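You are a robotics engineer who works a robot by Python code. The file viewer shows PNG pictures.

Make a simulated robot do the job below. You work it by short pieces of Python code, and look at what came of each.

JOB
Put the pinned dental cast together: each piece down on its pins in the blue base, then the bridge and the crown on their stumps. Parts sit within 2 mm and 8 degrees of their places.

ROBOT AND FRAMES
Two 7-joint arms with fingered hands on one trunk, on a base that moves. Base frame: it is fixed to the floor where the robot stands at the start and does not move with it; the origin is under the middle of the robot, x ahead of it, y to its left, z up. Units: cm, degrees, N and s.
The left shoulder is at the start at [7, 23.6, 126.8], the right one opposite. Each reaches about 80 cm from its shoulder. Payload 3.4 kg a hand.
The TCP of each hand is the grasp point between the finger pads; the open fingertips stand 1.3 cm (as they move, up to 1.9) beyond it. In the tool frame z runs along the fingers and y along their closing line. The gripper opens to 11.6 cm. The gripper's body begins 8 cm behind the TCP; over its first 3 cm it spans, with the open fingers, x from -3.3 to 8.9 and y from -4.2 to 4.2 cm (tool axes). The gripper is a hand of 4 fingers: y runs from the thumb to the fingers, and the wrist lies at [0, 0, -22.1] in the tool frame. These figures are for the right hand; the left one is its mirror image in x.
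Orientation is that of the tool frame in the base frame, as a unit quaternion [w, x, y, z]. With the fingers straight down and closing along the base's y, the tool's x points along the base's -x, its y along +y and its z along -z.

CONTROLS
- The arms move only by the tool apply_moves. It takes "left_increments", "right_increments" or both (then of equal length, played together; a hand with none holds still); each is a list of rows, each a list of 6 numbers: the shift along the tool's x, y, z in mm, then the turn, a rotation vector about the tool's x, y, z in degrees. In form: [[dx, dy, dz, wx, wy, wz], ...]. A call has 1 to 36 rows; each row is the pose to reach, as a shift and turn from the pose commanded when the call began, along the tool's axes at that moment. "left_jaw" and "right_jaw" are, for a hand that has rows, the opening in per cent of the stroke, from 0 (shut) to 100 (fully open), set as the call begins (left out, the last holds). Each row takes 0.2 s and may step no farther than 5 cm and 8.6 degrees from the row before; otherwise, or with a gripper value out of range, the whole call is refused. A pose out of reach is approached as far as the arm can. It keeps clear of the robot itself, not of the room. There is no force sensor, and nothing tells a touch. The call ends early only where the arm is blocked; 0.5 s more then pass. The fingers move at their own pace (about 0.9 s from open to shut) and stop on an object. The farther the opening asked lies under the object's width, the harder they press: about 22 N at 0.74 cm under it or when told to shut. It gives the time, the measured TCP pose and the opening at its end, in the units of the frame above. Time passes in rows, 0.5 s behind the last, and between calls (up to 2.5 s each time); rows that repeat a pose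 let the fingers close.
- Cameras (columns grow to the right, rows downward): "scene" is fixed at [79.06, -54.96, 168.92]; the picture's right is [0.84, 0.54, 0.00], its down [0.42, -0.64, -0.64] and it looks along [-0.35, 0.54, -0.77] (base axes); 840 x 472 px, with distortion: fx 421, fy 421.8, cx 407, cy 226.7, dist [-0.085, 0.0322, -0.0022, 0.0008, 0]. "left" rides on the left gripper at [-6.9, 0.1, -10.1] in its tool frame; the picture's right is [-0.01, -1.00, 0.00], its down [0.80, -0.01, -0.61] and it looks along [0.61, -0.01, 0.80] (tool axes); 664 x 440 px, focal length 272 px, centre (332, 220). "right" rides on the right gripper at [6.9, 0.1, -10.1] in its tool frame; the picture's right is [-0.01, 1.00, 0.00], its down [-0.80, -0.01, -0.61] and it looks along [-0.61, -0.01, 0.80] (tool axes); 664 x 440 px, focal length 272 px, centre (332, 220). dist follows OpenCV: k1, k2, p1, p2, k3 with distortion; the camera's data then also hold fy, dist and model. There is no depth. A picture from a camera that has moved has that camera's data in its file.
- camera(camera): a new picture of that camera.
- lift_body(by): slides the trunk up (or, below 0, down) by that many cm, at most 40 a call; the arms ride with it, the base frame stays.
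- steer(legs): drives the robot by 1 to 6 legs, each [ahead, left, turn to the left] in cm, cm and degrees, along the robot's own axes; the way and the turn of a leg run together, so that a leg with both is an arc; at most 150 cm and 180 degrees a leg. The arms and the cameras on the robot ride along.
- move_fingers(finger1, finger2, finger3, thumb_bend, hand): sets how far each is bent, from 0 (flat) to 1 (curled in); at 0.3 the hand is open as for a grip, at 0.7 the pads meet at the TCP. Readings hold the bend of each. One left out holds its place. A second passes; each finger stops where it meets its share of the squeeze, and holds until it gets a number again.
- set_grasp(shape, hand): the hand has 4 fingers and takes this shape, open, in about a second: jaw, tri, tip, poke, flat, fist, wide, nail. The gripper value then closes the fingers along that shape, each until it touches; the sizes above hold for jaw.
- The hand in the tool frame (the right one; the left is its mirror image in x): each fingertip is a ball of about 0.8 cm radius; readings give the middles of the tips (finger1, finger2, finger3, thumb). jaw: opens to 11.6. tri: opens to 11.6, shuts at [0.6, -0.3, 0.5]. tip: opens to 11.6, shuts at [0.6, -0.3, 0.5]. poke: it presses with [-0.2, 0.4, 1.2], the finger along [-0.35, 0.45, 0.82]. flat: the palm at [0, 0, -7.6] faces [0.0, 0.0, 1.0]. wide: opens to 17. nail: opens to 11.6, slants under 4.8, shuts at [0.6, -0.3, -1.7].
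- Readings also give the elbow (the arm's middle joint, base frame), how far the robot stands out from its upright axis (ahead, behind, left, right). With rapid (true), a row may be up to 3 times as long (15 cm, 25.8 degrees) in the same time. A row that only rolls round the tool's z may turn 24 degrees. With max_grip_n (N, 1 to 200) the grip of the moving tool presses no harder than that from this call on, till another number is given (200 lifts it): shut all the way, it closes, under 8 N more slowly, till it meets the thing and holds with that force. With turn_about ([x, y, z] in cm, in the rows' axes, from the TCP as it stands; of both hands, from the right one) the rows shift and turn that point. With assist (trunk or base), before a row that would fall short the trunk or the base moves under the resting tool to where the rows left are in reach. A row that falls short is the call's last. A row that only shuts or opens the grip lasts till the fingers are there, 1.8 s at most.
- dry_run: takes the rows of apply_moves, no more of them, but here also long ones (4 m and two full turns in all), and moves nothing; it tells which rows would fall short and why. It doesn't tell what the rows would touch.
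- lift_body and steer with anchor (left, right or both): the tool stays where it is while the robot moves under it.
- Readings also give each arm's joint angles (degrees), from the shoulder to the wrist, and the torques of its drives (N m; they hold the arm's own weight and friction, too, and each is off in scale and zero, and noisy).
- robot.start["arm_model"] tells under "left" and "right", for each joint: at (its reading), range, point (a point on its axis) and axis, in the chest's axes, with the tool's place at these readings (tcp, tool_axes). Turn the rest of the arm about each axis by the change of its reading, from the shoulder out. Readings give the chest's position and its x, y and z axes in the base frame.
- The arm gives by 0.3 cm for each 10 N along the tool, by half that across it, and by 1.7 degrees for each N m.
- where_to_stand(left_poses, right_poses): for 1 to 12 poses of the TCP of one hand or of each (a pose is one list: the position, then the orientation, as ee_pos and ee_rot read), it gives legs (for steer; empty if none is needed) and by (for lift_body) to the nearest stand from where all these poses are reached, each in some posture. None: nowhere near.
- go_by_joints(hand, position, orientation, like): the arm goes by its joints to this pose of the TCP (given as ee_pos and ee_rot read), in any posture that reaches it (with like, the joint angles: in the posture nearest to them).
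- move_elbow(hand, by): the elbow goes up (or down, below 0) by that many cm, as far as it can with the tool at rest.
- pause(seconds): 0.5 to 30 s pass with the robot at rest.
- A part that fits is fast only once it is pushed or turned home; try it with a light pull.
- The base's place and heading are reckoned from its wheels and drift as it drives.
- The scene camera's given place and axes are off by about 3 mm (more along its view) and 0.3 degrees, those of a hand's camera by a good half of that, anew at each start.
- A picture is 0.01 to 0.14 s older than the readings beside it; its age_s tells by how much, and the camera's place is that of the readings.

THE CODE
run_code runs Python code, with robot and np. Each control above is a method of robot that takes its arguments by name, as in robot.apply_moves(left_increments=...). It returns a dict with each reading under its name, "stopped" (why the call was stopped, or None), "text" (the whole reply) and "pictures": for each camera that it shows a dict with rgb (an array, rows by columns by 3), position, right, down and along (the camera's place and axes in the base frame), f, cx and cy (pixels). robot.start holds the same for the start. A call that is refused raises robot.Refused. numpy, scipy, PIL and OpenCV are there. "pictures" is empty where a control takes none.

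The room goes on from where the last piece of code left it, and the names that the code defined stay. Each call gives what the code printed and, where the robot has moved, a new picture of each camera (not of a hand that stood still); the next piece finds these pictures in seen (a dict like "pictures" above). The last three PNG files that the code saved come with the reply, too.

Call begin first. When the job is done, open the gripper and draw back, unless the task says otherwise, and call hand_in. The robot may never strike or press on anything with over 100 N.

Request:
begin()

```text
The code runs in /workdir/runs/start0.
time: 0.0
left_ee_pos: [55.17, 8.24, 120.08]
left_ee_rot: [-0.001, 0.0, 1.0, 0.0]
left_grip_width: 11.58
left_shape: jaw
left_bend: [0.3, 0.3, 0.3, 0.3]
left_fingertips: [[-1.96, 6.63, 0.45], [1.88, 6.59, 0.41], [1.89, -6.53, 0.51], [-1.89, -6.63, 0.47]]
left_joint angles: [108.2, 15.5, -90.4, 61.3, -76.7, 102.1, -42.8]
left_joint torques: [14.5, 0.74, 5.08, -1.79, 0.14, -0.04, -0.07]
left_elbow: [32.99, 28.25, 135.52]
right_ee_pos: [36.0, -20.17, 124.48]
right_ee_rot: [0.001, 0.002, 1.0, 0.001]
right_grip_width: 11.58
right_shape: jaw
right_bend: [0.3, 0.3, 0.3, 0.3]
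right_fingertips: [[1.89, 6.62, 0.55], [-1.9, 6.57, 0.46], [-1.96, -6.55, 0.55], [1.97, -6.6, 0.51]]
right_joint angles: [-8.9, 139.0, 36.2, 117.5, -38.3, 83.2, 134.9]
right_joint torques: [6.0, 2.7, 3.65, -4.22, 0.02, -0.02, 0.0]
right_elbow: [12.67, -40.55, 148.01]
trunk travel left (down, up): [-77.5, 16.5]
robot x, y, heading: [-0.04, 0.12, -0.1]
stands out: [64.8, 26.3, 34.6, 47.9]
chest position: [0.36, -0.03, 126.83]
chest axes: [[1.0, 0.0, -0.0027], [0.0, 1.0, 0.0006], [0.0027, -0.0006, 1.0]]
at 0 s; pictures: scene, right, left
```

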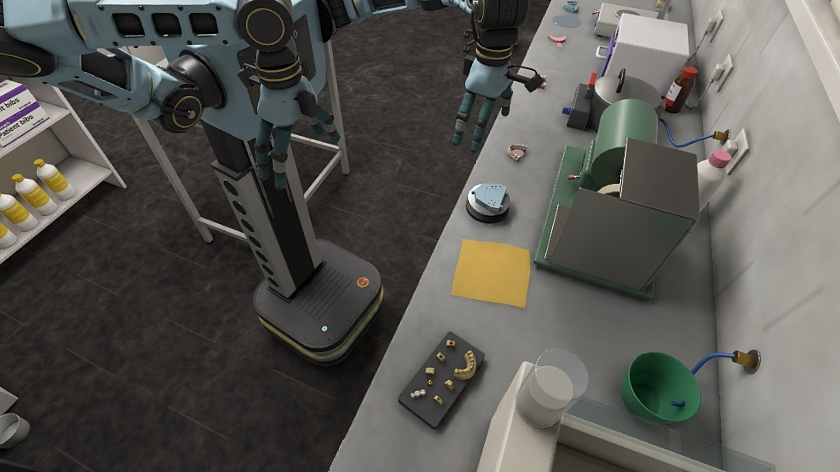

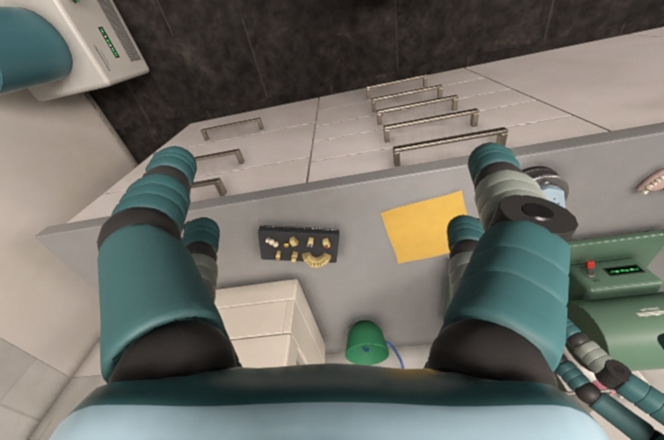

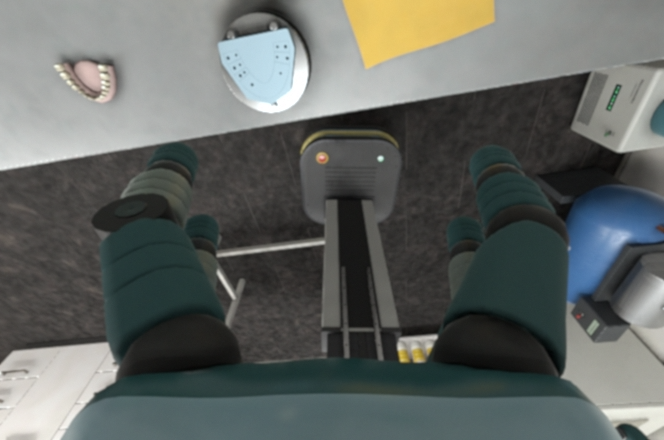

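```python
import numpy as np, cv2, json
from PIL import Image
st=robot.start
print(st.keys())
for k,v in st['pictures'].items():
    print(k,{a:(b if a!='rgb' else b.shape) for a,b in v.items()})
print(st['arm_model'])
def crop(img,x0,y0,x1,y1,s,name):
    im=Image.fromarray(img[y0:y1,x0:x1].astype(np.uint8)).resize(((x1-x0)*s,(y1-y0)*s),Image.BICUBIC); im.save(name)
P=st['pictures']
crop(P['scene']['rgb'],380,320,510,440,8,'a.png')
crop(P['scene']['rgb'],440,160,550,250,8,'b.png')
crop(P['left']['rgb'],200,0,330,125,7,'c.png')
```

```text
dict_keys(['stopped', 'text', 'time', 'left_ee_pos', 'left_ee_rot', 'left_grip_width', 'left_shape', 'left_bend', 'left_fingertips', 'left_joint angles', 'left_joint torques', 'left_elbow', 'right_ee_pos', 'right_ee_rot', 'right_grip_width', 'right_shape', 'right_bend', 'right_fingertips', 'right_joint angles', 'right_joint torques', 'right_elbow', 'trunk travel left (down, up)', 'robot x, y, heading', 'stands out', 'chest position', 'chest axes', 'pictures', 'arm_model'])
scene {'position': array([ 79.06, -54.96, 168.92]), 'right': array([0.8392, 0.5439, 0.    ]), 'down': array([ 0.4169, -0.6433, -0.6422]), 'along': array([-0.3493,  0.5389, -0.7666]), 'f': 421.0, 'cx': 407.0, 'cy': 226.7, 'fy': 421.8, 'dist': array([-0.085 ,  0.0322, -0.0022,  0.0008,  0.    ]), 'model': 'radial', 'age_s': 0.119, 'rgb': (472, 840, 3)}
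right {'position': array([ 29.05, -20.05, 134.56]), 'right': array([0.0115, 0.9999, 0.0013]), 'down': array([ 0.7945, -0.0099,  0.6072]), 'along': array([ 0.6072, -0.0059, -0.7945]), 'f': 272.2, 'cx': 332.0, 'cy': 220.0, 'age_s': 0.051, 'rgb': (440, 664, 3)}
left {'position': array([ 62.09,   8.31, 130.01]), 'right': array([ 8.9e-03, -1.0e+00, -5.0e-04]), 'down': array([-0.7947, -0.0075,  0.607 ]), 'along': array([-0.607 , -0.005 , -0.7947]), 'f': 272.2, 'cx': 332.0, 'cy': 220.0, 'age_s': 0.031, 'rgb': (440, 664, 3)}
{'left': {'at': [108.15, 15.48, -90.37, 61.35, -76.67, 102.15, -42.76], 'range': [[-66.0, 170.0], [-23.0, 147.0], [-147.0, 147.0], [2.0, 144.0], [-164.0, 164.0], [-115.0, 115.0], [-172.0, 172.0]], 'point': [[6.66, 16.99, 0.02], [6.66, 23.68, 0.01], [14.17, 25.87, 2.5], [32.42, 28.22, 8.51], [40.81, 23.25, 11.24], [54.49, 8.44, 15.65], [54.51, 8.44, 10.15]], 'axis': [[0.0, -1.0, 0.0006], [-0.3141, 0.0005, 0.9494], [-0.915, -0.2671, -0.3025], [0.3124, 0.0056, -0.9499], [-0.6628, 0.7176, -0.2138], [0.7342, 0.679, 0.0027], [-0.0043, 0.0006, 1.0]], 'slides': [False, False, False, False, False, False, False], 'tcp': [54.58, 8.43, -6.49], 'tool_axes': [[-1.0, -0.0001, -0.0043], [-0.0001, 1.0, -0.0006], [0.0043, -0.0006, -1.0]]}, 'right': {'at': [-8.88, 138.98, 36.24, 117.5, -38.3, 83.23, 134.87], 'range': [[-66.0, 170.0], [-23.0, 147.0], [-147.0, 147.0], [2.0, 144.0], [-164.0, 164.0], [-115.0, 115.0], [-172.0, 172.0]], 'point': [[6.66, -16.85, 0.04], [6.66, -23.54, 0.04], [7.6, -28.92, 6.16], [12.25, -40.2, 21.2], [20.53, -34.49, 22.34], [35.11, -20.07, 20.0], [35.15, -20.07, 14.5]], 'axis': [[0.0, -1.0, 0.0006], [-0.9884, 0.0001, 0.1518], [0.1145, -0.6559, 0.7462], [-0.504, 0.6089, 0.6126], [0.7065, 0.6986, -0.1132], [-0.7035, 0.7107, -0.0042], [0.0063, 0.0003, -1.0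]], 'slides': [False, False, False, False, False, False, False], 'tcp': [35.25, -20.06, -2.14], 'tool_axes': [[-1.0, 0.0029, -0.0063], [0.0029, 1.0, 0.0003], [0.0063, 0.0003, -1.0]]}}
at 0 s; pictures: a.png, b.png, c.png
```

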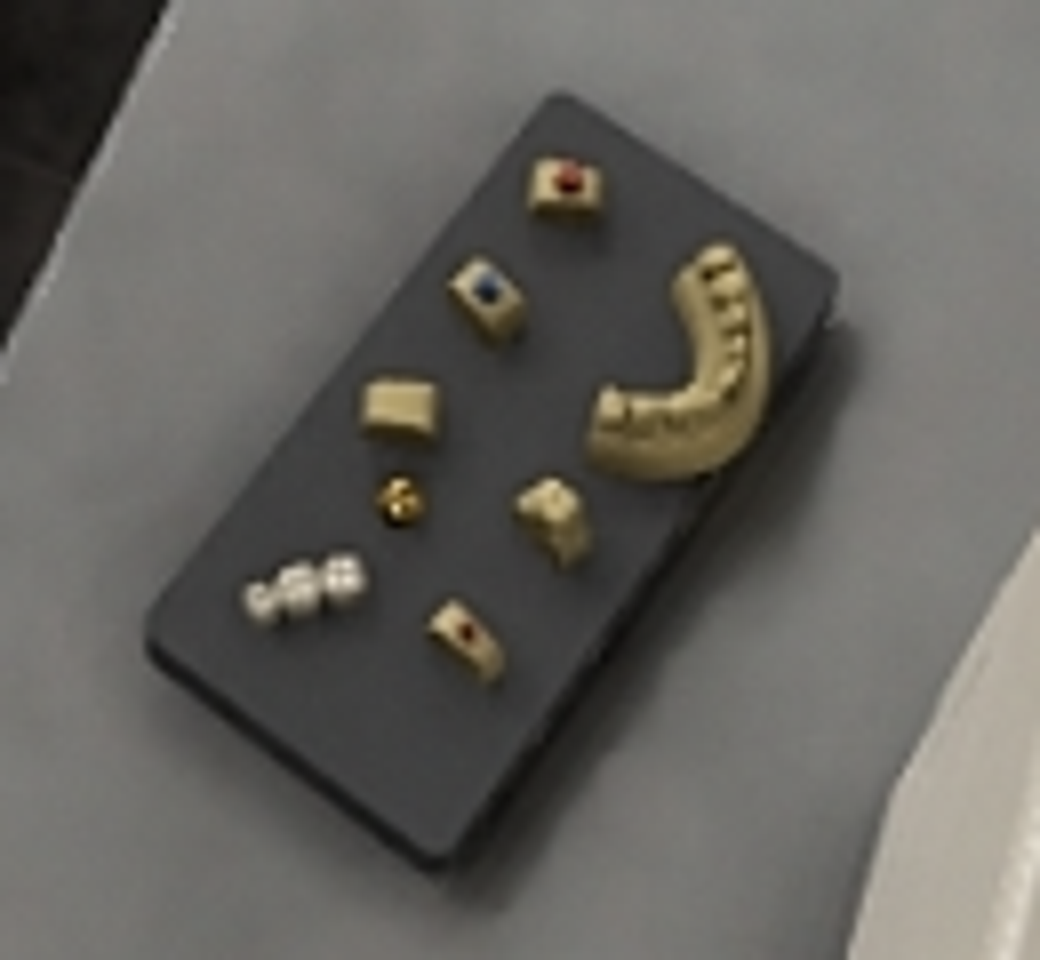

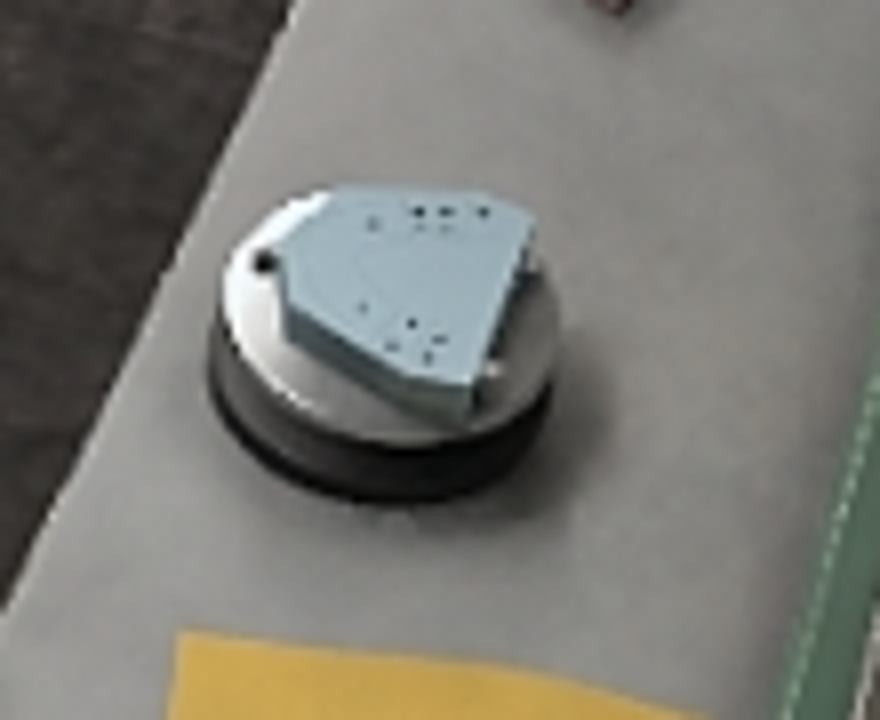

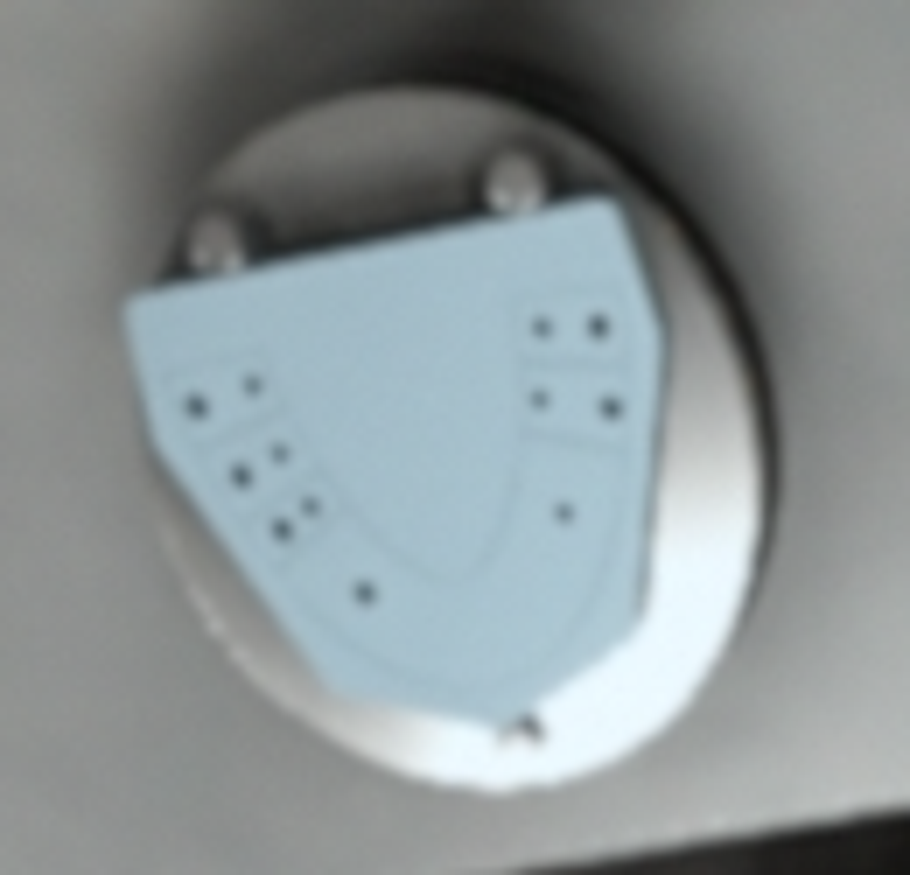

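```python
helpers = r'''
import numpy as np, cv2, json, pickle
from PIL import Image, ImageDraw
from scipy.spatial.transform import Rotation as Rot
from scipy.optimize import least_squares
np.set_printoptions(precision=3,suppress=True,linewidth=160)
def q2R(q): return Rot.from_quat([q[1],q[2],q[3],q[0]]).as_matrix()
def R2q(R):
    q=Rot.from_matrix(R).as_quat(); return [float(q[3]),float(q[0]),float(q[1]),float(q[2])]
def camR(c):
    M=np.stack([c['right'],c['down'],c['along']],1); U,S,Vt=np.linalg.svd(M); return U@Vt
def proj(c,P):
    P=np.atleast_2d(np.array(P,float)); X=(P-c['position'])@camR(c)
    x=X[:,0]/X[:,2]; y=X[:,1]/X[:,2]
    if 'dist' in c:
        k1,k2,p1,p2,k3=c['dist']; r2=x*x+y*y; rad=1+k1*r2+k2*r2**2+k3*r2**3
        x,y=x*rad+2*p1*x*y+p2*(r2+2*x*x), y*rad+p1*(r2+2*y*y)+2*p2*x*y
    return np.stack([c['f']*x+c['cx'],c.get('fy',c['f'])*y+c['cy']],1)
def ray(c,uv):
    u,v=uv
    if 'dist' in c:
        K=np.array([[c['f'],0,c['cx']],[0,c['fy'],c['cy']],[0,0,1]])
        x,y=cv2.undistortPoints(np.array([[[u,v]]],float),K,np.array(c['dist']))[0,0]
    else: x,y=(u-c['cx'])/c['f'],(v-c['cy'])/c['f']
    d=camR(c)@np.array([x,y,1.]); return np.array(c['position'],float),d/np.linalg.norm(d)
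def tri(obs):
    A=np.zeros((3,3)); b=np.zeros(3)
    for c,uv in obs:
        o,d=ray(c,uv); M=np.eye(3)-np.outer(d,d); A+=M; b+=M@o
    p=np.linalg.solve(A,b)
    return p,[float(np.round(np.linalg.norm(proj(c,p)[0]-uv),2)) for c,uv in obs]
def onz(c,uv,z):
    o,d=ray(c,uv); return o+d*(z-o[2])/d[2]
def crop(img,x0,y0,x1,y1,s,name=None,grid=0,gain=1.0):
    x0=max(0,int(x0));y0=max(0,int(y0));x1=min(img.shape[1],int(x1));y1=min(img.shape[0],int(y1))
    a=np.clip(img[y0:y1,x0:x1].astype(float)*gain,0,255).astype(np.uint8)
    im=Image.fromarray(a).resize(((x1-x0)*s,(y1-y0)*s),Image.BICUBIC)
    if grid:
        d=ImageDraw.Draw(im)
        for x in range((x0//grid+1)*grid,x1,grid):
            X=(x-x0+.5)*s; d.line([(X,0),(X,8)],fill=(255,255,0)); d.text((X+2,8),str(x),fill=(255,255,0))
        for y in range((y0//grid+1)*grid,y1,grid):
            Y=(y-y0+.5)*s; d.line([(0,Y),(8,Y)],fill=(255,255,0)); d.text((10,Y-4),str(y),fill=(255,255,0))
    if name: im.save(name)
    return im
'''
open('helpers.py','w').write(helpers); exec(helpers)
P=robot.start['pictures']
S=P['scene'];L=P['left'];Rr=P['right']
def sc(x,y): return (440+x/8-.5,160+y/8-.5)
def lc(x,y): return (200+x/7-.5,y/7-.5)
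for a,b in [((484,211),(196,406)),((419,211),(281,528)),((372,223),(363,592)),((428,357),(598,325)),((392,345),(610,407))]:
    print(tri([(S,sc(*a)),(L,lc(*b))]))
# tray corners
def tc(x,y): return (380+x/8-.5,320+y/8-.5)
crop(Rr['rgb'],245,210,355,280,9,'a.png',grid=10)
print(tri([(S,tc(560,92)),(Rr,(338,230))]))
print(tri([(S,tc(147,640)),(Rr,(259,226))]))
print(tri([(S,(463,239)),(Rr,(462,190)),(L,(366,68))]))
print(tri([(S,(451,293)),(Rr,(380,211)),(L,(495,21))]))
```

```text
(array([58.099, 19.464, 96.326]), [0.13, 0.36])
(array([56.385, 18.545, 96.147]), [0.23, 0.6])
(array([55.39 , 17.44 , 95.981]), [0.42, 1.03])
(array([59.183, 13.275, 95.97 ]), [0.08, 0.22])
(array([58.078, 13.197, 95.903]), [0.2, 0.52])
(array([ 65.418, -18.796,  90.782]), [2.07, 2.0])
(array([ 64.248, -35.432,  90.416]), [0.77, 0.69])
(array([56.345,  4.177, 90.29 ]), [0.98, 1.58, 2.23])
(array([ 61.244, -10.602,  90.304]), [1.84, 2.17, 3.41])
at 0 s; pictures: a.png
```

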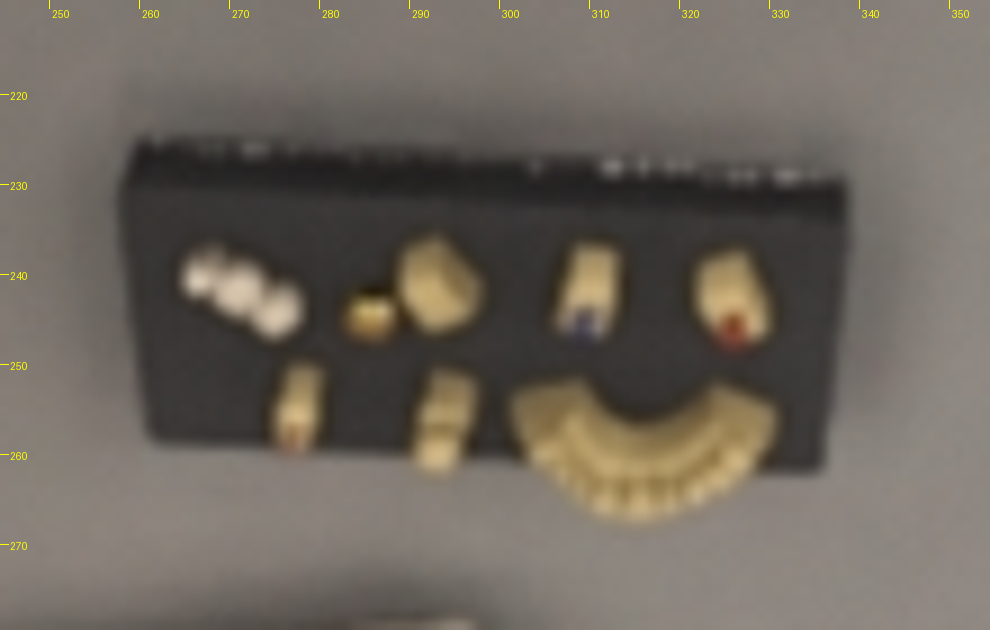

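```python
print('edge',[onz(S,p,90).round(1) for p in [(331,470),(400,325),(470,180),(530,45)]])
print('green base',[onz(S,p,92).round(1) for p in [(535,260),(566,146),(653,292)]])
print('white box top', tri([(S,(524,362)),(Rr,(297,279))]), onz(S,(478,470),90))
print('tray', [onz(S,tc(*p),91.7).round(1) for p in [(560,92),(147,640),(440,862),(838,275)]])
def Rdown(yaw): 
    return Rot.from_euler('z',yaw,degrees=True).as_matrix()@np.array([[-1,0,0],[0,1,0],[0,0,-1.]])
for name,poses in [('a',[[68,-27,94]+R2q(Rdown(y)) for y in (-120,-90,-45,0,45,90,120)]+[[57,16,98]+R2q(Rdown(y)) for y in (-40,0,40,90,180)])]:
    print(robot.where_to_stand(right_poses=poses))
```

```text
edge [array([ 61.4, -51.3,  90. ]), array([ 56.2, -22.4,  90. ]), array([48.5, 23.6, 90. ]), array([ 33.1, 105. ,  90. ])]
green base [array([73.5,  6.6, 92. ]), array([66. , 49.4, 92. ]), array([98.7, 12.5, 92. ])]
white box top (array([ 78.313, -24.27 ,  96.688]), [29.43, 23.2]) [ 82.134 -37.784  90.   ]
tray [array([ 65.7, -18.8,  91.7]), array([ 64.6, -35.6,  91.7]), array([ 72.6, -36.2,  91.7]), array([ 73.7, -19.4,  91.7])]
{'stopped': None, 'text': 'legs: [[15.0, 7.5, 0.0], [0.0, 0.0, 15.0]]\nby: 0.0', 'legs': [[15.0, 7.5, 0.0], [0.0, 0.0, 15.0]], 'by': 0.0, 'pictures': {}}
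at 0 s; pictures: scene
```

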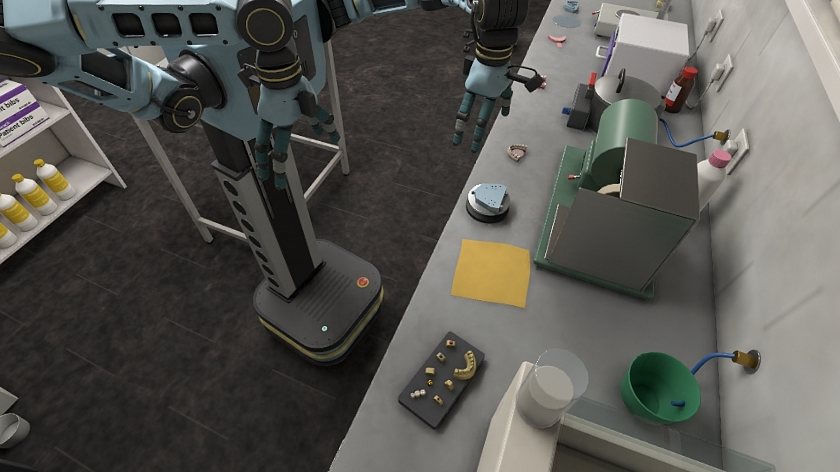

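```python
h2 = r'''
def Rdown(yaw,tilt=0,roll=0):
    # tilt about tool y (positive: fingers swing towards tool +x), roll about tool x
    return Rot.from_euler('z',yaw,degrees=True).as_matrix()@np.array([[-1,0,0],[0,1,0],[0,0,-1.]])@Rot.from_euler('y',tilt,degrees=True).as_matrix()@Rot.from_euler('x',roll,degrees=True).as_matrix()
def upd(r):
    for k,v in r.items():
        if k not in('pictures','text'): ST[k]=v
    return r
def meas(h='right'): return np.array(ST[h+'_ee_pos'],float),q2R(ST[h+'_ee_rot'])
def sync(h=None):
    for k in (['left','right'] if h is None else [h]): CMD[k]=meas(k)
def rows_to(h,p,R,step=3.0,astep=7.0,hold=0):
    p0,R0=CMD[h]; p=np.array(p,float)
    d=R0.T@(p-p0); rv=Rot.from_matrix(R0.T@R).as_rotvec(degrees=True)
    n=int(max(1,np.ceil(np.linalg.norm(d)/step-1e-6),np.ceil(np.linalg.norm(rv)/astep-1e-6)))
    rows=[list(np.r_[d*10*i/n,rv*i/n]) for i in range(1,n+1)]
    return rows+[rows[-1]]*hold
def move(p=None,R=None,h='right',step=3.0,astep=7.0,jaw=None,hold=0,quiet=False,**kw):
    if p is None: p=CMD[h][0]
    if R is None: R=CMD[h][1]
    p=np.array(p,float)
    while True:
        rows=rows_to(h,p,R,step,astep,hold); part=rows[:36]
        a={h+'_increments':[[float(x) for x in r] for r in part]}
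        if jaw is not None: a[h+'_jaw']=float(jaw)
        r=upd(robot.apply_moves(**a,**kw))
        p0,R0=CMD[h]; l=np.array(part[-1])
        CMD[h]=(p0+R0@l[:3]/10,R0@Rot.from_rotvec(l[3:],degrees=True).as_matrix())
        if r['stopped']:
            print('STOPPED',r['stopped']); sync(h); break
        if len(rows)<=36: break
    pm,Rm=meas(h)
    if not quiet: print(h,'t',r['time'],'at',pm,'err',(pm-p).round(2),'rot err',Rot.from_matrix(Rm@R.T).as_rotvec(degrees=True).round(2),'w',r[h+'_grip_width'])
    return r
def dry(p,R,h='right'):
    rows=rows_to(h,p,R,10,20)
    return robot.dry_run(**{h+'_increments':[[float(x) for x in r] for r in rows]})['text']
def snap(cam='right',name=None):
    r=robot.camera(camera=cam); upd(r); c=dict(r['pictures'][cam])
    for hh in('left','right'):
        c[hh+'_p'],c[hh+'_R']=meas(hh); c[hh+'_tips']=np.array(ST[hh+'_fingertips']); c[hh+'_q']=np.array(ST[hh+'_joint angles'])
    c['cam']=cam
    if name: PIC[name]=c; pickle.dump(c,open('pic_%s.pkl'%name,'wb'))
    return c
'''
open('h2.py','w').write(h2); exec(h2)
ST={};CMD={};PIC={}
upd(robot.start); sync()
print([onz(S,p,0).round(0) for p in [(210,240),(345,175),(383,290),(330,362)]])
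print(dry([35,35,122],Rdown(0),'left'))
r=move([35,35,122],Rdown(0),'left')
print(r['text'])
r=upd(robot.set_grasp(shape='tip',hand='right')); print(r['text'])
```

```text
[array([-79.,   0.,   0.]), array([-50.,  77.,   0.]), array([14., 25.,  0.]), array([ 15., -15.,   0.])]
every row is in reach
left fingertips at the last pose, as now bent (base frame): [[36.8, 41.7, 121.5], [33.0, 41.7, 121.5], [33.0, 28.5, 121.5], [36.8, 28.5, 121.5]]
left t 3.8 at [ 34.91  35.15 122.01] err [-0.09  0.15  0.01] rot err [0.   0.11 0.  ] w 11.58
time: 3.8
left_ee_pos: [34.91, 35.15, 122.01]
left_ee_rot: [-0.001, 0.0, 1.0, 0.0]
left_grip_width: 11.58
left_shape: jaw
left_bend: [0.3, 0.3, 0.3, 0.3]
left_fingertips: [[-1.96, 6.63, 0.45], [1.88, 6.59, 0.41], [1.89, -6.53, 0.51], [-1.89, -6.63, 0.47]]
left_joint angles: [121.2, 82.6, -88.9, 118.2, -70.0, 115.9, -49.8]
left_joint torques: [6.89, -3.07, 5.38, -2.05, 0.19, 0.05, -0.02]
left_elbow: [12.56, 50.39, 130.25]
right_ee_pos: [35.95, -20.05, 124.59]
right_ee_rot: [0.0, 0.002, 1.0, 0.001]
right_grip_width: 11.58
right_shape: jaw
right_bend: [0.3, 0.3, 0.3, 0.3]
right_fingertips: [[1.89, 6.62, 0.55], [-1.9, 6.57, 0.46], [-1.96, -6.55, 0.55], [1.97, -6.6, 0.51]]
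right_joint angles: [-9.2, 139.1, 36.2, 117.2, -38.3, 83.2, 134.7]
right_joint torques: [5.71, 3.24, 3.73, -4.23, -0.01, 0.01, 0.03]
right_elbow: [12.92, -40.22, 148.09]
left joints allow a turn about the tool's z of: [120.0, -220.0]
trunk travel left (down, up): [-77.5, 16.5]
robot x, y, heading: [-0.04, 0.12, -0.1]
stands out: [44.5, 26.3, 56.8, 47.7]
chest position: [0.17, 0.04, 126.76]
chest axes: [[1.0, 0.0, -0.0018], [0.0, 1.0, -0.0005], [0.0018, 0.0005, 1.0]]
time: 4.7
left_ee_pos: [34.87, 35.15, 122.02]
left_ee_rot: [-0.001, 0.0, 1.0, 0.0]
left_grip_width: 11.58
left_shape: jaw
left_bend: [0.3, 0.3, 0.3, 0.3]
left_fingertips: [[-1.96, 6.63, 0.45], [1.88, 6.59, 0.41], [1.89, -6.53, 0.51], [-1.89, -6.63, 0.47]]
left_joint angles: [121.2, 82.6, -88.9, 118.2, -69.9, 115.9, -49.7]
left_joint torques: [6.41, -3.36, 5.13, -2.1, 0.15, -0.03, -0.05]
left_elbow: [12.56, 50.39, 130.25]
right_ee_pos: [35.92, -20.05, 124.6]
right_ee_rot: [0.0, 0.002, 1.0, 0.0]
right_grip_width: 11.58
right_shape: tip
right_bend: [0.3, 0.3, 0.3, 0.3]
right_fingertips: [[1.89, 6.62, 0.55], [-1.9, 6.57, 0.46], [-1.96, -6.55, 0.55], [1.97, -6.6, 0.51]]
right_joint angles: [-9.2, 139.1, 36.2, 117.2, -38.3, 83.2, 134.7]
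right_joint torques: [6.35, 2.79, 3.69, -4.24, 0.02, 0.03, 0.02]
right_elbow: [12.64, -40.07, 148.24]
trunk travel left (down, up): [-77.5, 16.5]
robot x, y, heading: [-0.04, 0.12, -0.1]
stands out: [44.4, 26.3, 56.9, 47.7]
chest position: [0.15, 0.04, 126.76]
chest axes: [[1.0, 0.0, -0.0017], [0.0, 1.0, -0.0006], [0.0017, 0.0006, 1.0]]
at 5 s; pictures: scene, left
```

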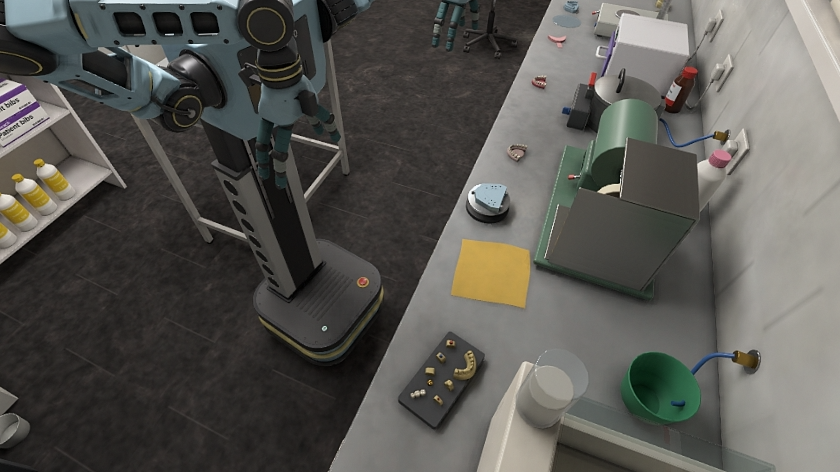

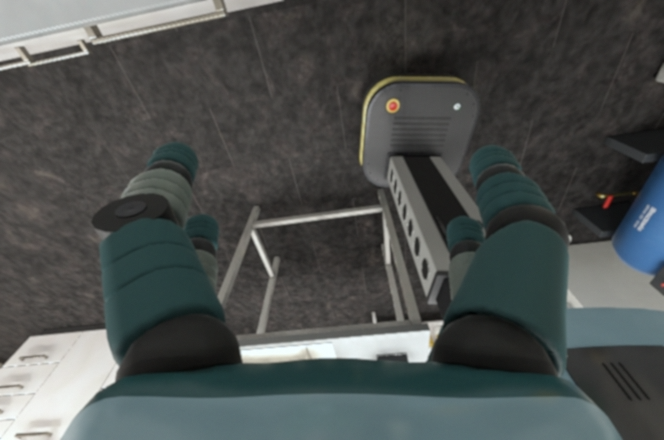

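```python
ims=[]
for shape in ['tip','nail']:
    upd(robot.set_grasp(shape=shape,hand='right'))
    row=[]
    for j in [45,30,20,10,0]:
        r=move(jaw=j,hold=3,quiet=True)
        print(shape,j,r['right_grip_width'],r['right_bend'],r['right_fingertips'])
        if j in(30,10):
            c=snap('right',f'{shape}{j}'); row.append(c['rgb'])
    ims.append(np.hstack(row))
Image.fromarray(np.vstack(ims)).save('a.png')
print(r['text'])
```

```text
tip 45 5.16 [0.52, 0.52, 0.52, 0.53] [[1.88, 3.45, 0.4], [-1.87, 3.37, 0.36], [-1.89, -3.4, 0.38], [1.83, -3.36, 0.53]]
tip 30 3.4 [0.58, 0.58, 0.58, 0.58] [[1.89, 2.49, 0.45], [-1.85, 2.5, 0.56], [-1.88, -2.57, 0.46], [1.91, -2.52, 0.52]]
tip 20 2.33 [0.63, 0.63, 0.63, 0.62] [[1.89, 1.83, 0.34], [-1.88, 1.87, 0.46], [-1.78, -1.88, 0.37], [1.9, -2.0, 0.49]]
tip 10 1.14 [0.66, 0.66, 0.66, 0.66] [[1.91, 1.37, 0.53], [-1.89, 1.4, 0.54], [-1.96, -1.36, 0.54], [1.9, -1.35, 0.47]]
tip 0 0.0 [0.71, 0.72, 0.72, 0.72] [[1.9, 0.48, 0.41], [-1.93, 0.46, 0.4], [-1.89, -0.46, 0.33], [1.94, -0.42, 0.25]]
nail 45 5.25 [0.55, 0.55, 0.55, 0.48] [[1.92, 3.15, -1.02], [-1.91, 3.22, -1.12], [-1.92, -3.22, -1.07], [1.9, -3.21, -1.05]]
nail 30 3.41 [0.62, 0.62, 0.62, 0.48] [[1.88, 2.49, -1.79], [-1.96, 2.52, -1.67], [-1.91, -2.54, -1.64], [1.94, -2.54, -1.64]]
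nail 20 2.25 [0.67, 0.67, 0.67, 0.48] [[1.93, 1.97, -1.83], [-1.91, 1.99, -1.73], [-1.88, -2.03, -1.75], [1.94, -1.94, -1.73]]
nail 10 1.11 [0.72, 0.72, 0.72, 0.48] [[1.91, 1.4, -1.77], [-1.92, 1.42, -1.8], [-1.82, -1.45, -1.81], [1.89, -1.25, -1.81]]
nail 0 0.03 [0.77, 0.77, 0.77, 0.56] [[1.92, 0.51, -1.81], [-1.88, 0.46, -1.93], [-1.86, -0.51, -1.92], [1.87, -0.35, -1.92]]
time: 21.9
left_ee_pos: [34.88, 35.15, 122.03]
left_ee_rot: [-0.001, 0.0, 1.0, 0.0]
left_grip_width: 11.58
left_shape: jaw
left_bend: [0.3, 0.3, 0.3, 0.3]
left_fingertips: [[-1.96, 6.63, 0.45], [1.88, 6.59, 0.41], [1.89, -6.53, 0.51], [-1.89, -6.63, 0.47]]
left_joint angles: [121.2, 82.6, -88.9, 118.2, -69.9, 115.9, -49.7]
left_joint torques: [6.42, -3.67, 4.99, -1.99, 0.12, -0.03, -0.05]
left_elbow: [12.56, 50.39, 130.25]
right_ee_pos: [35.75, -20.09, 124.58]
right_ee_rot: [0.0, 0.002, 1.0, 0.0]
right_grip_width: 0.03
right_shape: nail
right_bend: [0.77, 0.77, 0.77, 0.56]
right_fingertips: [[1.92, 0.51, -1.81], [-1.88, 0.46, -1.93], [-1.86, -0.51, -1.92], [1.87, -0.35, -1.92]]
right_joint angles: [-8.8, 138.9, 36.1, 117.5, -38.3, 83.4, 134.7]
right_joint torques: [6.0, 2.82, 3.68, -4.2, -0.03, 0.04, 0.01]
right_elbow: [12.74, -40.04, 147.94]
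right joints allow a turn about the tool's z of: [40.0, -330.0]
trunk travel left (down, up): [-77.5, 16.5]
robot x, y, heading: [-0.04, 0.12, -0.1]
stands out: [44.4, 26.3, 56.9, 47.8]
chest position: [0.15, 0.04, 126.76]
chest axes: [[1.0, 0.0, -0.0017], [0.0, 1.0, -0.0006], [0.0017, 0.0006, 1.0]]
at 22 s; pictures: scene, right, a.png
```

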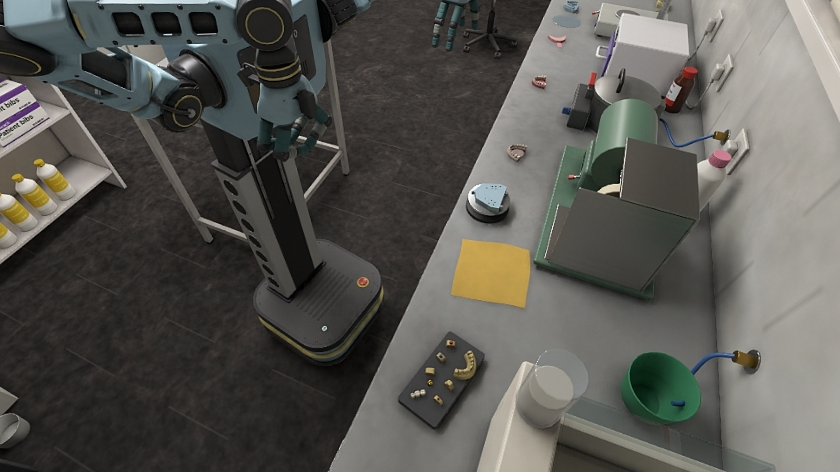

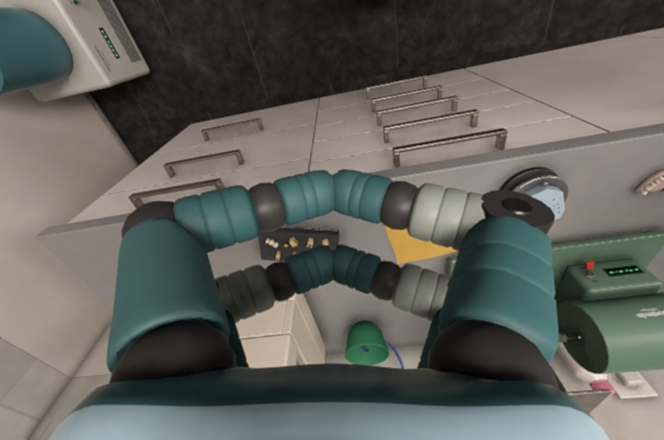

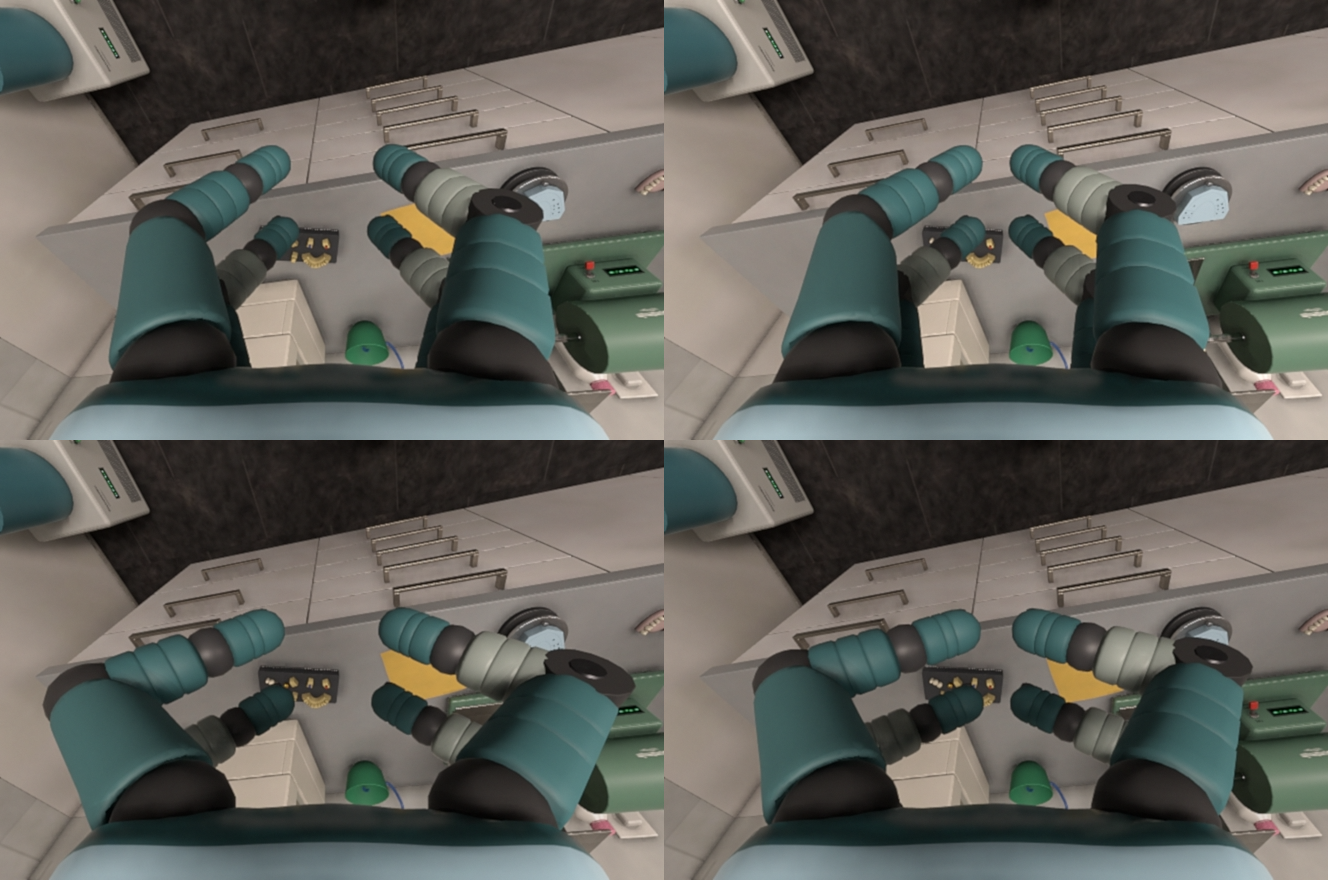

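```python
upd(robot.set_grasp(shape='jaw',hand='right'))
move(jaw=100,hold=2)
print(dry([48,-22,120],Rdown(90)))
move([48,-22,120],Rdown(90))
print(dry([60,-26,115],Rdown(175,30)))
r=move([60,-26,115],Rdown(175,30))
print(r['right_joint angles'],r['right_elbow'])
print(dry([69,-27,100],Rdown(176,37)))
```

```text
right t 23.6 at [ 35.75 -20.09 124.58] err [-0.25  0.08  0.1 ] rot err [-0.11  0.11 -0.  ] w 11.56
every row is in reach
right fingertips at the last pose, as now bent (base frame): [[41.2, -23.9, 119.5], [41.3, -20.1, 119.5], [54.3, -20.1, 119.5], [54.4, -23.9, 119.5]]
right t 26.8 at [ 47.76 -21.93 120.  ] err [-0.24  0.07  0.  ] rot err [0.   0.49 0.16] w 11.56
every row is in reach
right fingertips at the last pose, as now bent (base frame): [[61.1, -32.7, 115.6], [57.8, -32.3, 113.7], [59.0, -19.4, 113.7], [62.2, -19.5, 115.6]]
right t 30.0 at [ 59.86 -26.16 115.07] err [-0.14 -0.16  0.07] rot err [-0.33  0.08  0.04] w 11.56
[-49.1, 133.3, 49.8, 98.0, -88.4, 59.3, -37.2] [23.47, -41.73, 138.84]
right hand would fall short: row 2 (row 2: joint 1, 2 at its end (1 is at the shoulder); short by 2.5 cm and 1.0 degrees; another posture of the arm reaches the last pose; with assist the robot looks for a place from which the rows are in reach)
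right fingertips at the last pose, as now bent (base frame): [[70.2, -33.7, 100.8], [67.1, -33.4, 98.5], [68.0, -20.4, 98.5], [71.0, -20.5, 100.9]]
at 30 s; pictures: scene, right
```

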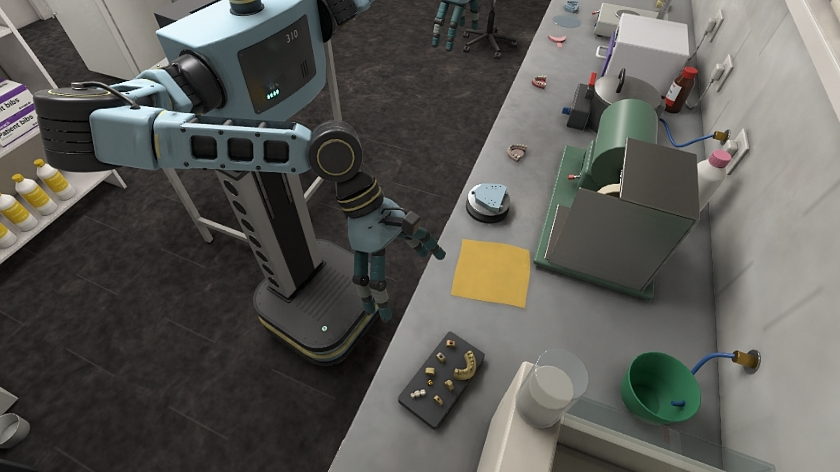

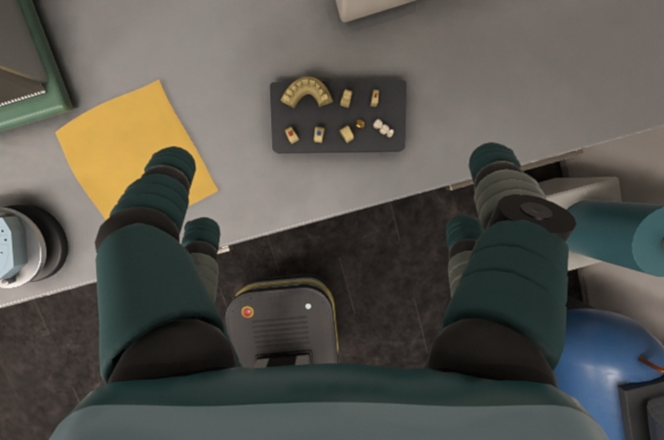

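```python
h3=r'''
AM=robot.start['arm_model']
def fk(q,h='right',full=False):
    m=AM[h]; R=np.eye(3); t=np.zeros(3); pts=[]
    for qi,q0,p,a in zip(q,m['at'],m['point'],m['axis']):
        p=np.array(p); a=np.array(a)/np.linalg.norm(a)
        pts.append(R@p+t)
        Ri=Rot.from_rotvec(a*np.radians(qi-q0)).as_matrix(); ti=p-Ri@p
        t=R@ti+t; R=R@Ri
    P=R@np.array(m['tcp'])+t; T=R@np.array(m['tool_axes']).T
    return (P,T,np.array(pts)) if full else (P,T)
def ik(p,R,q0,h='right',w=0.02,qref=None):
    rg=np.array(AM[h]['range']); mid=rg.mean(1); half=(rg[:,1]-rg[:,0])/2
    def f(q):
        P,T=fk(q,h); return np.r_[P-p,Rot.from_matrix(T@R.T).as_rotvec()*20,w*((q-mid)/half)**3*10]
    s=least_squares(f,np.clip(q0,rg[:,0]+1,rg[:,1]-1),bounds=(rg[:,0],rg[:,1]),max_nfev=60)
    return s.x,np.linalg.norm(s.fun[:6]),np.min(np.minimum(s.x-rg[:,0],rg[:,1]-s.x))
def tochest(p,R,stand,z=126.8):
    Rz=Rot.from_euler('z',stand[2],degrees=True).as_matrix()
    return Rz.T@(np.array(p,float)-np.array([stand[0],stand[1],z])),Rz.T@R
'''
open('h3.py','w').write(h3); exec(h3)
c=snap('right','t0')
crop(c['rgb'],260,65,415,165,7,'a.png',grid=10)
print(fk(ST['right_joint angles']),ST['chest position'])
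poses=[([68,-27,94],Rdown(y,-25)) for y in (-120,-90,-60,60,90,120,180)]+[([57,16,98],Rdown(y,-25)) for y in (-25,10,35)]
for stand,z in [((0,0,0),126.8),((12,8,10),126.8),((12,15,10),126.8),((12,15,10),136.8),((12,15,10),116.8),((15,5,15),136.8)]:
    print(stand,z)
    for p,R in poses:
        best=None
        for q7 in(-100,100):
            q,e,m=ik(*tochest(p,R,stand,z),np.array([60,50,-40*-1,80,-60*-1,60,q7]))
            if best is None or e-0.001*m<best[1]-0.001*best[2]: best=(q,e,m)
        print('  ',best[0].round(0),round(best[1],2),round(best[2]))
```

```text
(array([ 59.281, -26.066, -11.447]), array([[ 0.861, -0.087,  0.501],
       [-0.072, -0.996, -0.049],
       [ 0.503,  0.006, -0.864]])) [0.24, 0.04, 127.01]
(0, 0, 0) 126.8
   [  73.   -5.   15.   11.  144.   84. -148.] 6.32 9
   [  72.   -5.   -6.   11.  159.   79. -172.] 3.35 0
   [ 73. -10.  57.  12. 100.  68. 156.] 0.19 10
   [ 73.  16. -54.  12. -99.  70.  17.] 0.86 10
   [ 75.  17. -69.  11. -85.  75. -10.] 4.03 9
   [ 77.   4.  77.  11. 124.  84. -45.] 6.87 9
   [ 77.  -2.  57.  11. 122.  88. -97.] 9.38 9
   [  83.  -23. -102.   43. -115.   73. -172.] 3.62 0
   [ 108.  -23. -138.   68.  -95.   38. -172.] 5.19 0
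   [ 115.  -22. -147.   77. -110.   15. -172.] 6.25 0
(12, 8, 10) 126.8
   [  43.    2.   25.   65.  138.  110. -172.] 0.01 0
   [ 40. -15.  40.  82. 122.  94. 149.] 0.0 8
   [ 29. -12.  32.  96. 140.  92. 121.] 0.0 11
   [ 36.  76. -48.  81. -79.  62.  35.] 0.0 53
   [ 62.  68. -74.  63. -69.  76.  -2.] 0.0 39
   [ 84.  11. 113.  43.  85.  95. -74.] 0.0 20
   [  79.   10.  101.   24.   76.   99. -115.] 0.01 16
   [ 18. -23. -36.  94. 146. 112. 150.] 0.0 0
   [ 11. -18. -33. 107. 157. 104. 115.] 0.0 5
   [  7. -21. -25. 111. 164. 101.  84.] 0.0 0
(12, 15, 10) 126.8
   [  43.   15.   19.   59.  152.  109. -172.] 0.01 0
   [ 50. -12.  56.  79. 114.  84. 139.] 0.0 11
   [ 38. -11.  48.  92. 136.  85. 108.] 0.0 12
   [ 46.  77. -60.  68. -69.  64.  20.] 0.0 51
   [ 66.  65. -80.  45. -64.  81. -16.] 0.0 34
   [ 75.  32.  97.  12. 104.  99. -65.] 0.53 10
   [  74.   23.   73.   12.  106.  101. -115.] 1.1 10
   [  9. -20. -30. 109. 142. 111. 138.] 0.0 3
   [  4. -15. -26. 119. 157. 105. 104.] 0.0 7
   [  2. -22. -16. 122. 164. 104.  71.] 0.01 0
(12, 15, 10) 136.8
   [  51.    5.   53.   40.  119.   84. -172.] 0.01 0
   [ 52. -12.  74.  65. 105.  65. 146.] 0.0 11
   [ 34. -11.  54.  79. 137.  69. 113.] 0.0 12
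   [ 36.  64. -53.  52. -72.  60.  10.] 0.0 50
   [ 62.  33. 105.  12. 115.  83. -44.] 0.42 10
   [ 63.  30.  96.  11. 114.  87. -67.] 2.5 9
   [  63.   22.   71.   11.  114.   88. -114.] 3.04 9
   [  2. -16. -28.  99. 145.  95. 146.] 0.0 7
   [ -4. -10. -24. 110. 160.  87. 109.] 0.0 4
   [ -8. -23. -11. 112. 164.  84.  67.] 0.28 0
(12, 15, 10) 116.8
   [ 79. -11.  77.  66.  80.  89. 166.] 0.0 6
   [ 60. -13.  54.  84. 107.  93. 131.] 0.0 10
   [ 50. -13.  49.  97. 126.  94.  99.] 0.0 10
   [ 50.  82. -49.  74. -73.  77.  28.] 0.0 38
   [ 82.  71. -84.  54. -66.  91.  -8.] 0.0 24
   [ 93.  26. 111.  27.  77. 106. -71.] 0.01 9
   [  86.   23.   87.   13.   83.  110. -118.] 0.22 5
   [ 13. -23. -32. 118. 136. 115. 130.] 3.48 0
   [ 12. -23. -26. 125. 150. 115.  97.] 1.81 0
   [ 12. -23. -19. 128. 162. 115.  73.] 2.15 0
(15, 5, 15) 136.8
   [  31.   -4.   35.   70.  135.  100. -169.] 0.0 3
   [ 26. -15.  41.  85. 129.  86. 157.] 0.0 8
   [ 12. -11.  32.  97. 147.  82. 131.] 0.0 12
   [ -7.  68. -13.  85. -90.  53.  34.] 0.0 59
   [ 22.  68. -41.  70. -77.  66.  -2.] 0.0 49
   [ 73.   8. 114.  54.  96.  88. -82.] 0.0 27
   [  69.    3.  105.   42.   81.   87. -121.] 0.0 26
   [  7. -21. -36.  88. 143.  98. 160.] 0.0 2
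   [  0. -14. -35. 101. 154.  89. 124.] 0.0 9
   [ -3. -14. -28. 106. 164.  85.  93.] 0.0 0
at 30 s; pictures: a.png
```

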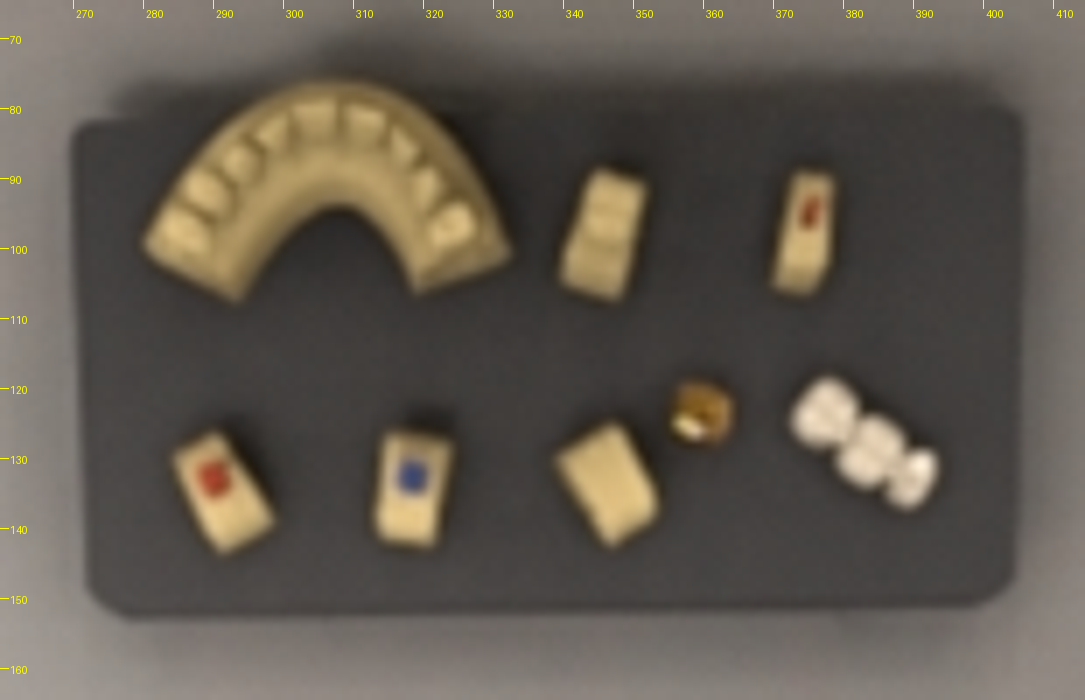

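```python
poses=[([66,-27,94],Rdown(y,-22)) for y in (-115,-90,-60,60,90,120)]+[([57,16,98],Rdown(y,-22)) for y in (-80,-20,10,40,100)]
import time
t0=time.time()
for stand,z in [((14,5,10),126.8),((14,12,10),126.8),((14,12,10),120),((14,12,10),133),((14,18,10),126.8),((14,8,25),126.8)]:
    print(stand,z)
    for p,R in poses:
        best=None
        for q7 in(-120,0,120):
            q,e,m=ik(*tochest(p,R,stand,z),np.array([50,60,-60,70,-70,70,q7]))
            if best is None or e-0.001*m<best[1]-0.001*best[2]: best=(q,e,m)
        print('  ',best[0].round(0),round(best[1],2),round(best[2]))
print(time.time()-t0)
```

```text
(14, 5, 10) 126.8
   [  85.   57. -104.   85. -101.   91. -115.] 0.0 24
   [  84.   62. -104.   95. -110.   87. -132.] 0.0 28
   [  81.   70. -102.  106. -120.   80. -157.] 0.0 15
   [ 38.  83. -56.  96. -82.  57.  46.] 0.0 48
   [ 55.  76. -70.  84. -74.  70.  10.] 0.0 45
   [ 69.  67. -84.  72. -72.  82. -20.] 0.0 33
   [  88.  -10. -105.   63.   89.  -98.   74.] 0.0 13
   [  97.    0. -111.   92. -103.   81. -145.] 0.0 23
   [ 103.    6. -116.  103. -106.   66. -168.] 0.0 4
   [  73.   21.  -88.  107. -125.   78.  147.] 0.0 25
   [ 78.  25. -90.  96. -94.  65.  70.] 0.0 48
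(14, 12, 10) 126.8
   [  81.   64. -101.   82. -104.   89. -125.] 0.0 26
   [  79.   70.  -98.   93. -113.   85. -142.] 0.0 30
   [  74.   78.  -94.  103. -120.   75. -167.] 0.0 5
   [ 32.  86. -51.  86. -73.  59.  31.] 0.0 56
   [ 55.  77. -70.  72. -70.  74.  -2.] 0.0 41
   [ 70.  68. -85.  60. -70.  86. -32.] 0.0 29
   [  96.    3. -112.   84.  -85.   91. -102.] 0.0 24
   [ 101.   13. -115.  108. -105.   78. -143.] 0.0 29
   [ 107.   19. -121.  116. -110.   63. -167.] 0.0 5
   [  68.   36.  -85.  119. -126.   78.  143.] 0.0 25
   [ 75.  39. -88. 107. -94.  66.  65.] 0.0 37
(14, 12, 10) 120
   [  93.   67. -104.   86. -101.   97. -126.] 0.0 18
   [  90.   73. -100.   97. -109.   93. -145.] 0.0 22
   [  81.   82.  -91.  107. -116.   85. -171.] 0.0 1
   [ 13.  92. -24.  91. -70.  66.  34.] 0.0 49
   [ 66.  81. -72.  77. -70.  82.   2.] 0.0 33
   [ 82.  72. -90.  65. -70.  93. -28.] 0.0 22
   [ 107.    4. -112.   86.  -76.   93. -104.] 0.0 22
   [ 110.   15. -111.  110.  -95.   81. -146.] 0.0 26
   [  67.   25.  -72.  119. -127.  104.  172.] 0.01 0
   [  85.   37.  -88.  122. -112.   78.  146.] 0.0 22
   [ 86.  40. -89. 109. -85.  70.  67.] 0.0 35
(14, 12, 10) 133
   [  72.   59.  -98.   75. -106.   82. -125.] 0.0 33
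   [  71.   65.  -98.   86. -116.   77. -141.] 0.0 31
   [  70.   73.  -99.   97. -124.   67. -163.] 0.0 9
   [ 31.  80. -56.  80. -73.  53.  27.] 0.0 62
   [ 48.  71. -70.  65. -69.  69.  -8.] 0.0 46
   [ 61.  62. -82.  50. -70.  81. -38.] 0.0 34
   [  86.    2. -111.   79.  -95.   89. -102.] 0.0 25
   [  92.   11. -118.  103. -114.   76. -141.] 0.0 29
   [ 100.   15. -126.  111. -119.   59. -162.] 0.0 10
   [  56.   35.  -83.  114. -136.   75.  140.] 0.0 28
   [  66.   37.  -88.  102. -101.   62.   62.] 0.0 42
(14, 18, 10) 126.8
   [  79.   68.  -97.   76. -106.   87. -134.] 0.0 28
   [  75.   75.  -94.   88. -114.   82. -152.] 0.0 20
   [   3.   64.   -5.   98. -138.   88.  169.] 0.0 3
   [ 34.  85. -53.  74. -67.  63.  19.] 0.0 52
   [ 59.  76. -74.  58. -67.  79. -14.] 0.0 36
   [ 71.  64. -88.  42. -69.  90. -45.] 0.0 25
   [  99.   15. -115.   97.  -87.   89. -101.] 0.0 26
   [ 103.   25. -117.  118. -109.   78. -143.] 0.0 26
   [ 109.   31. -125.  126. -115.   62. -169.] 0.0 3
   [  64.   49.  -80.  127. -126.   77.  138.] 0.0 17
   [ 72.  51. -85. 113. -93.  67.  59.] 0.0 31
(14, 8, 25) 126.8
   [  46.   88.  -67.   98. -105.   89. -118.] 0.0 26
   [ -14.  102.  -17.  107. -104.   73. -132.] 0.0 37
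   [ -10.  115.  -32.  116. -109.   51. -148.] 0.0 24
   [ 27. 112. -70. 100. -44.  37.  19.] 0.0 35
   [ 19. 106. -59.  88. -42.  54. -11.] 0.0 41
   [  3.  98. -37.  79. -52.  70. -33.] 0.0 45
   [  98.   17. -114.   93.  -83.   90.  -92.] 0.0 25
   [ 101.   25. -116.  115. -105.   82. -133.] 0.0 29
   [ 105.   32. -120.  124. -114.   71. -158.] 0.0 14
   [  59.   48.  -76.  128. -131.   84.  152.] 0.0 16
   [ 69.  55. -83. 118. -99.  65.  76.] 0.0 26
20.577993392944336
at 30 s; pictures: none, as the robot has not moved
```

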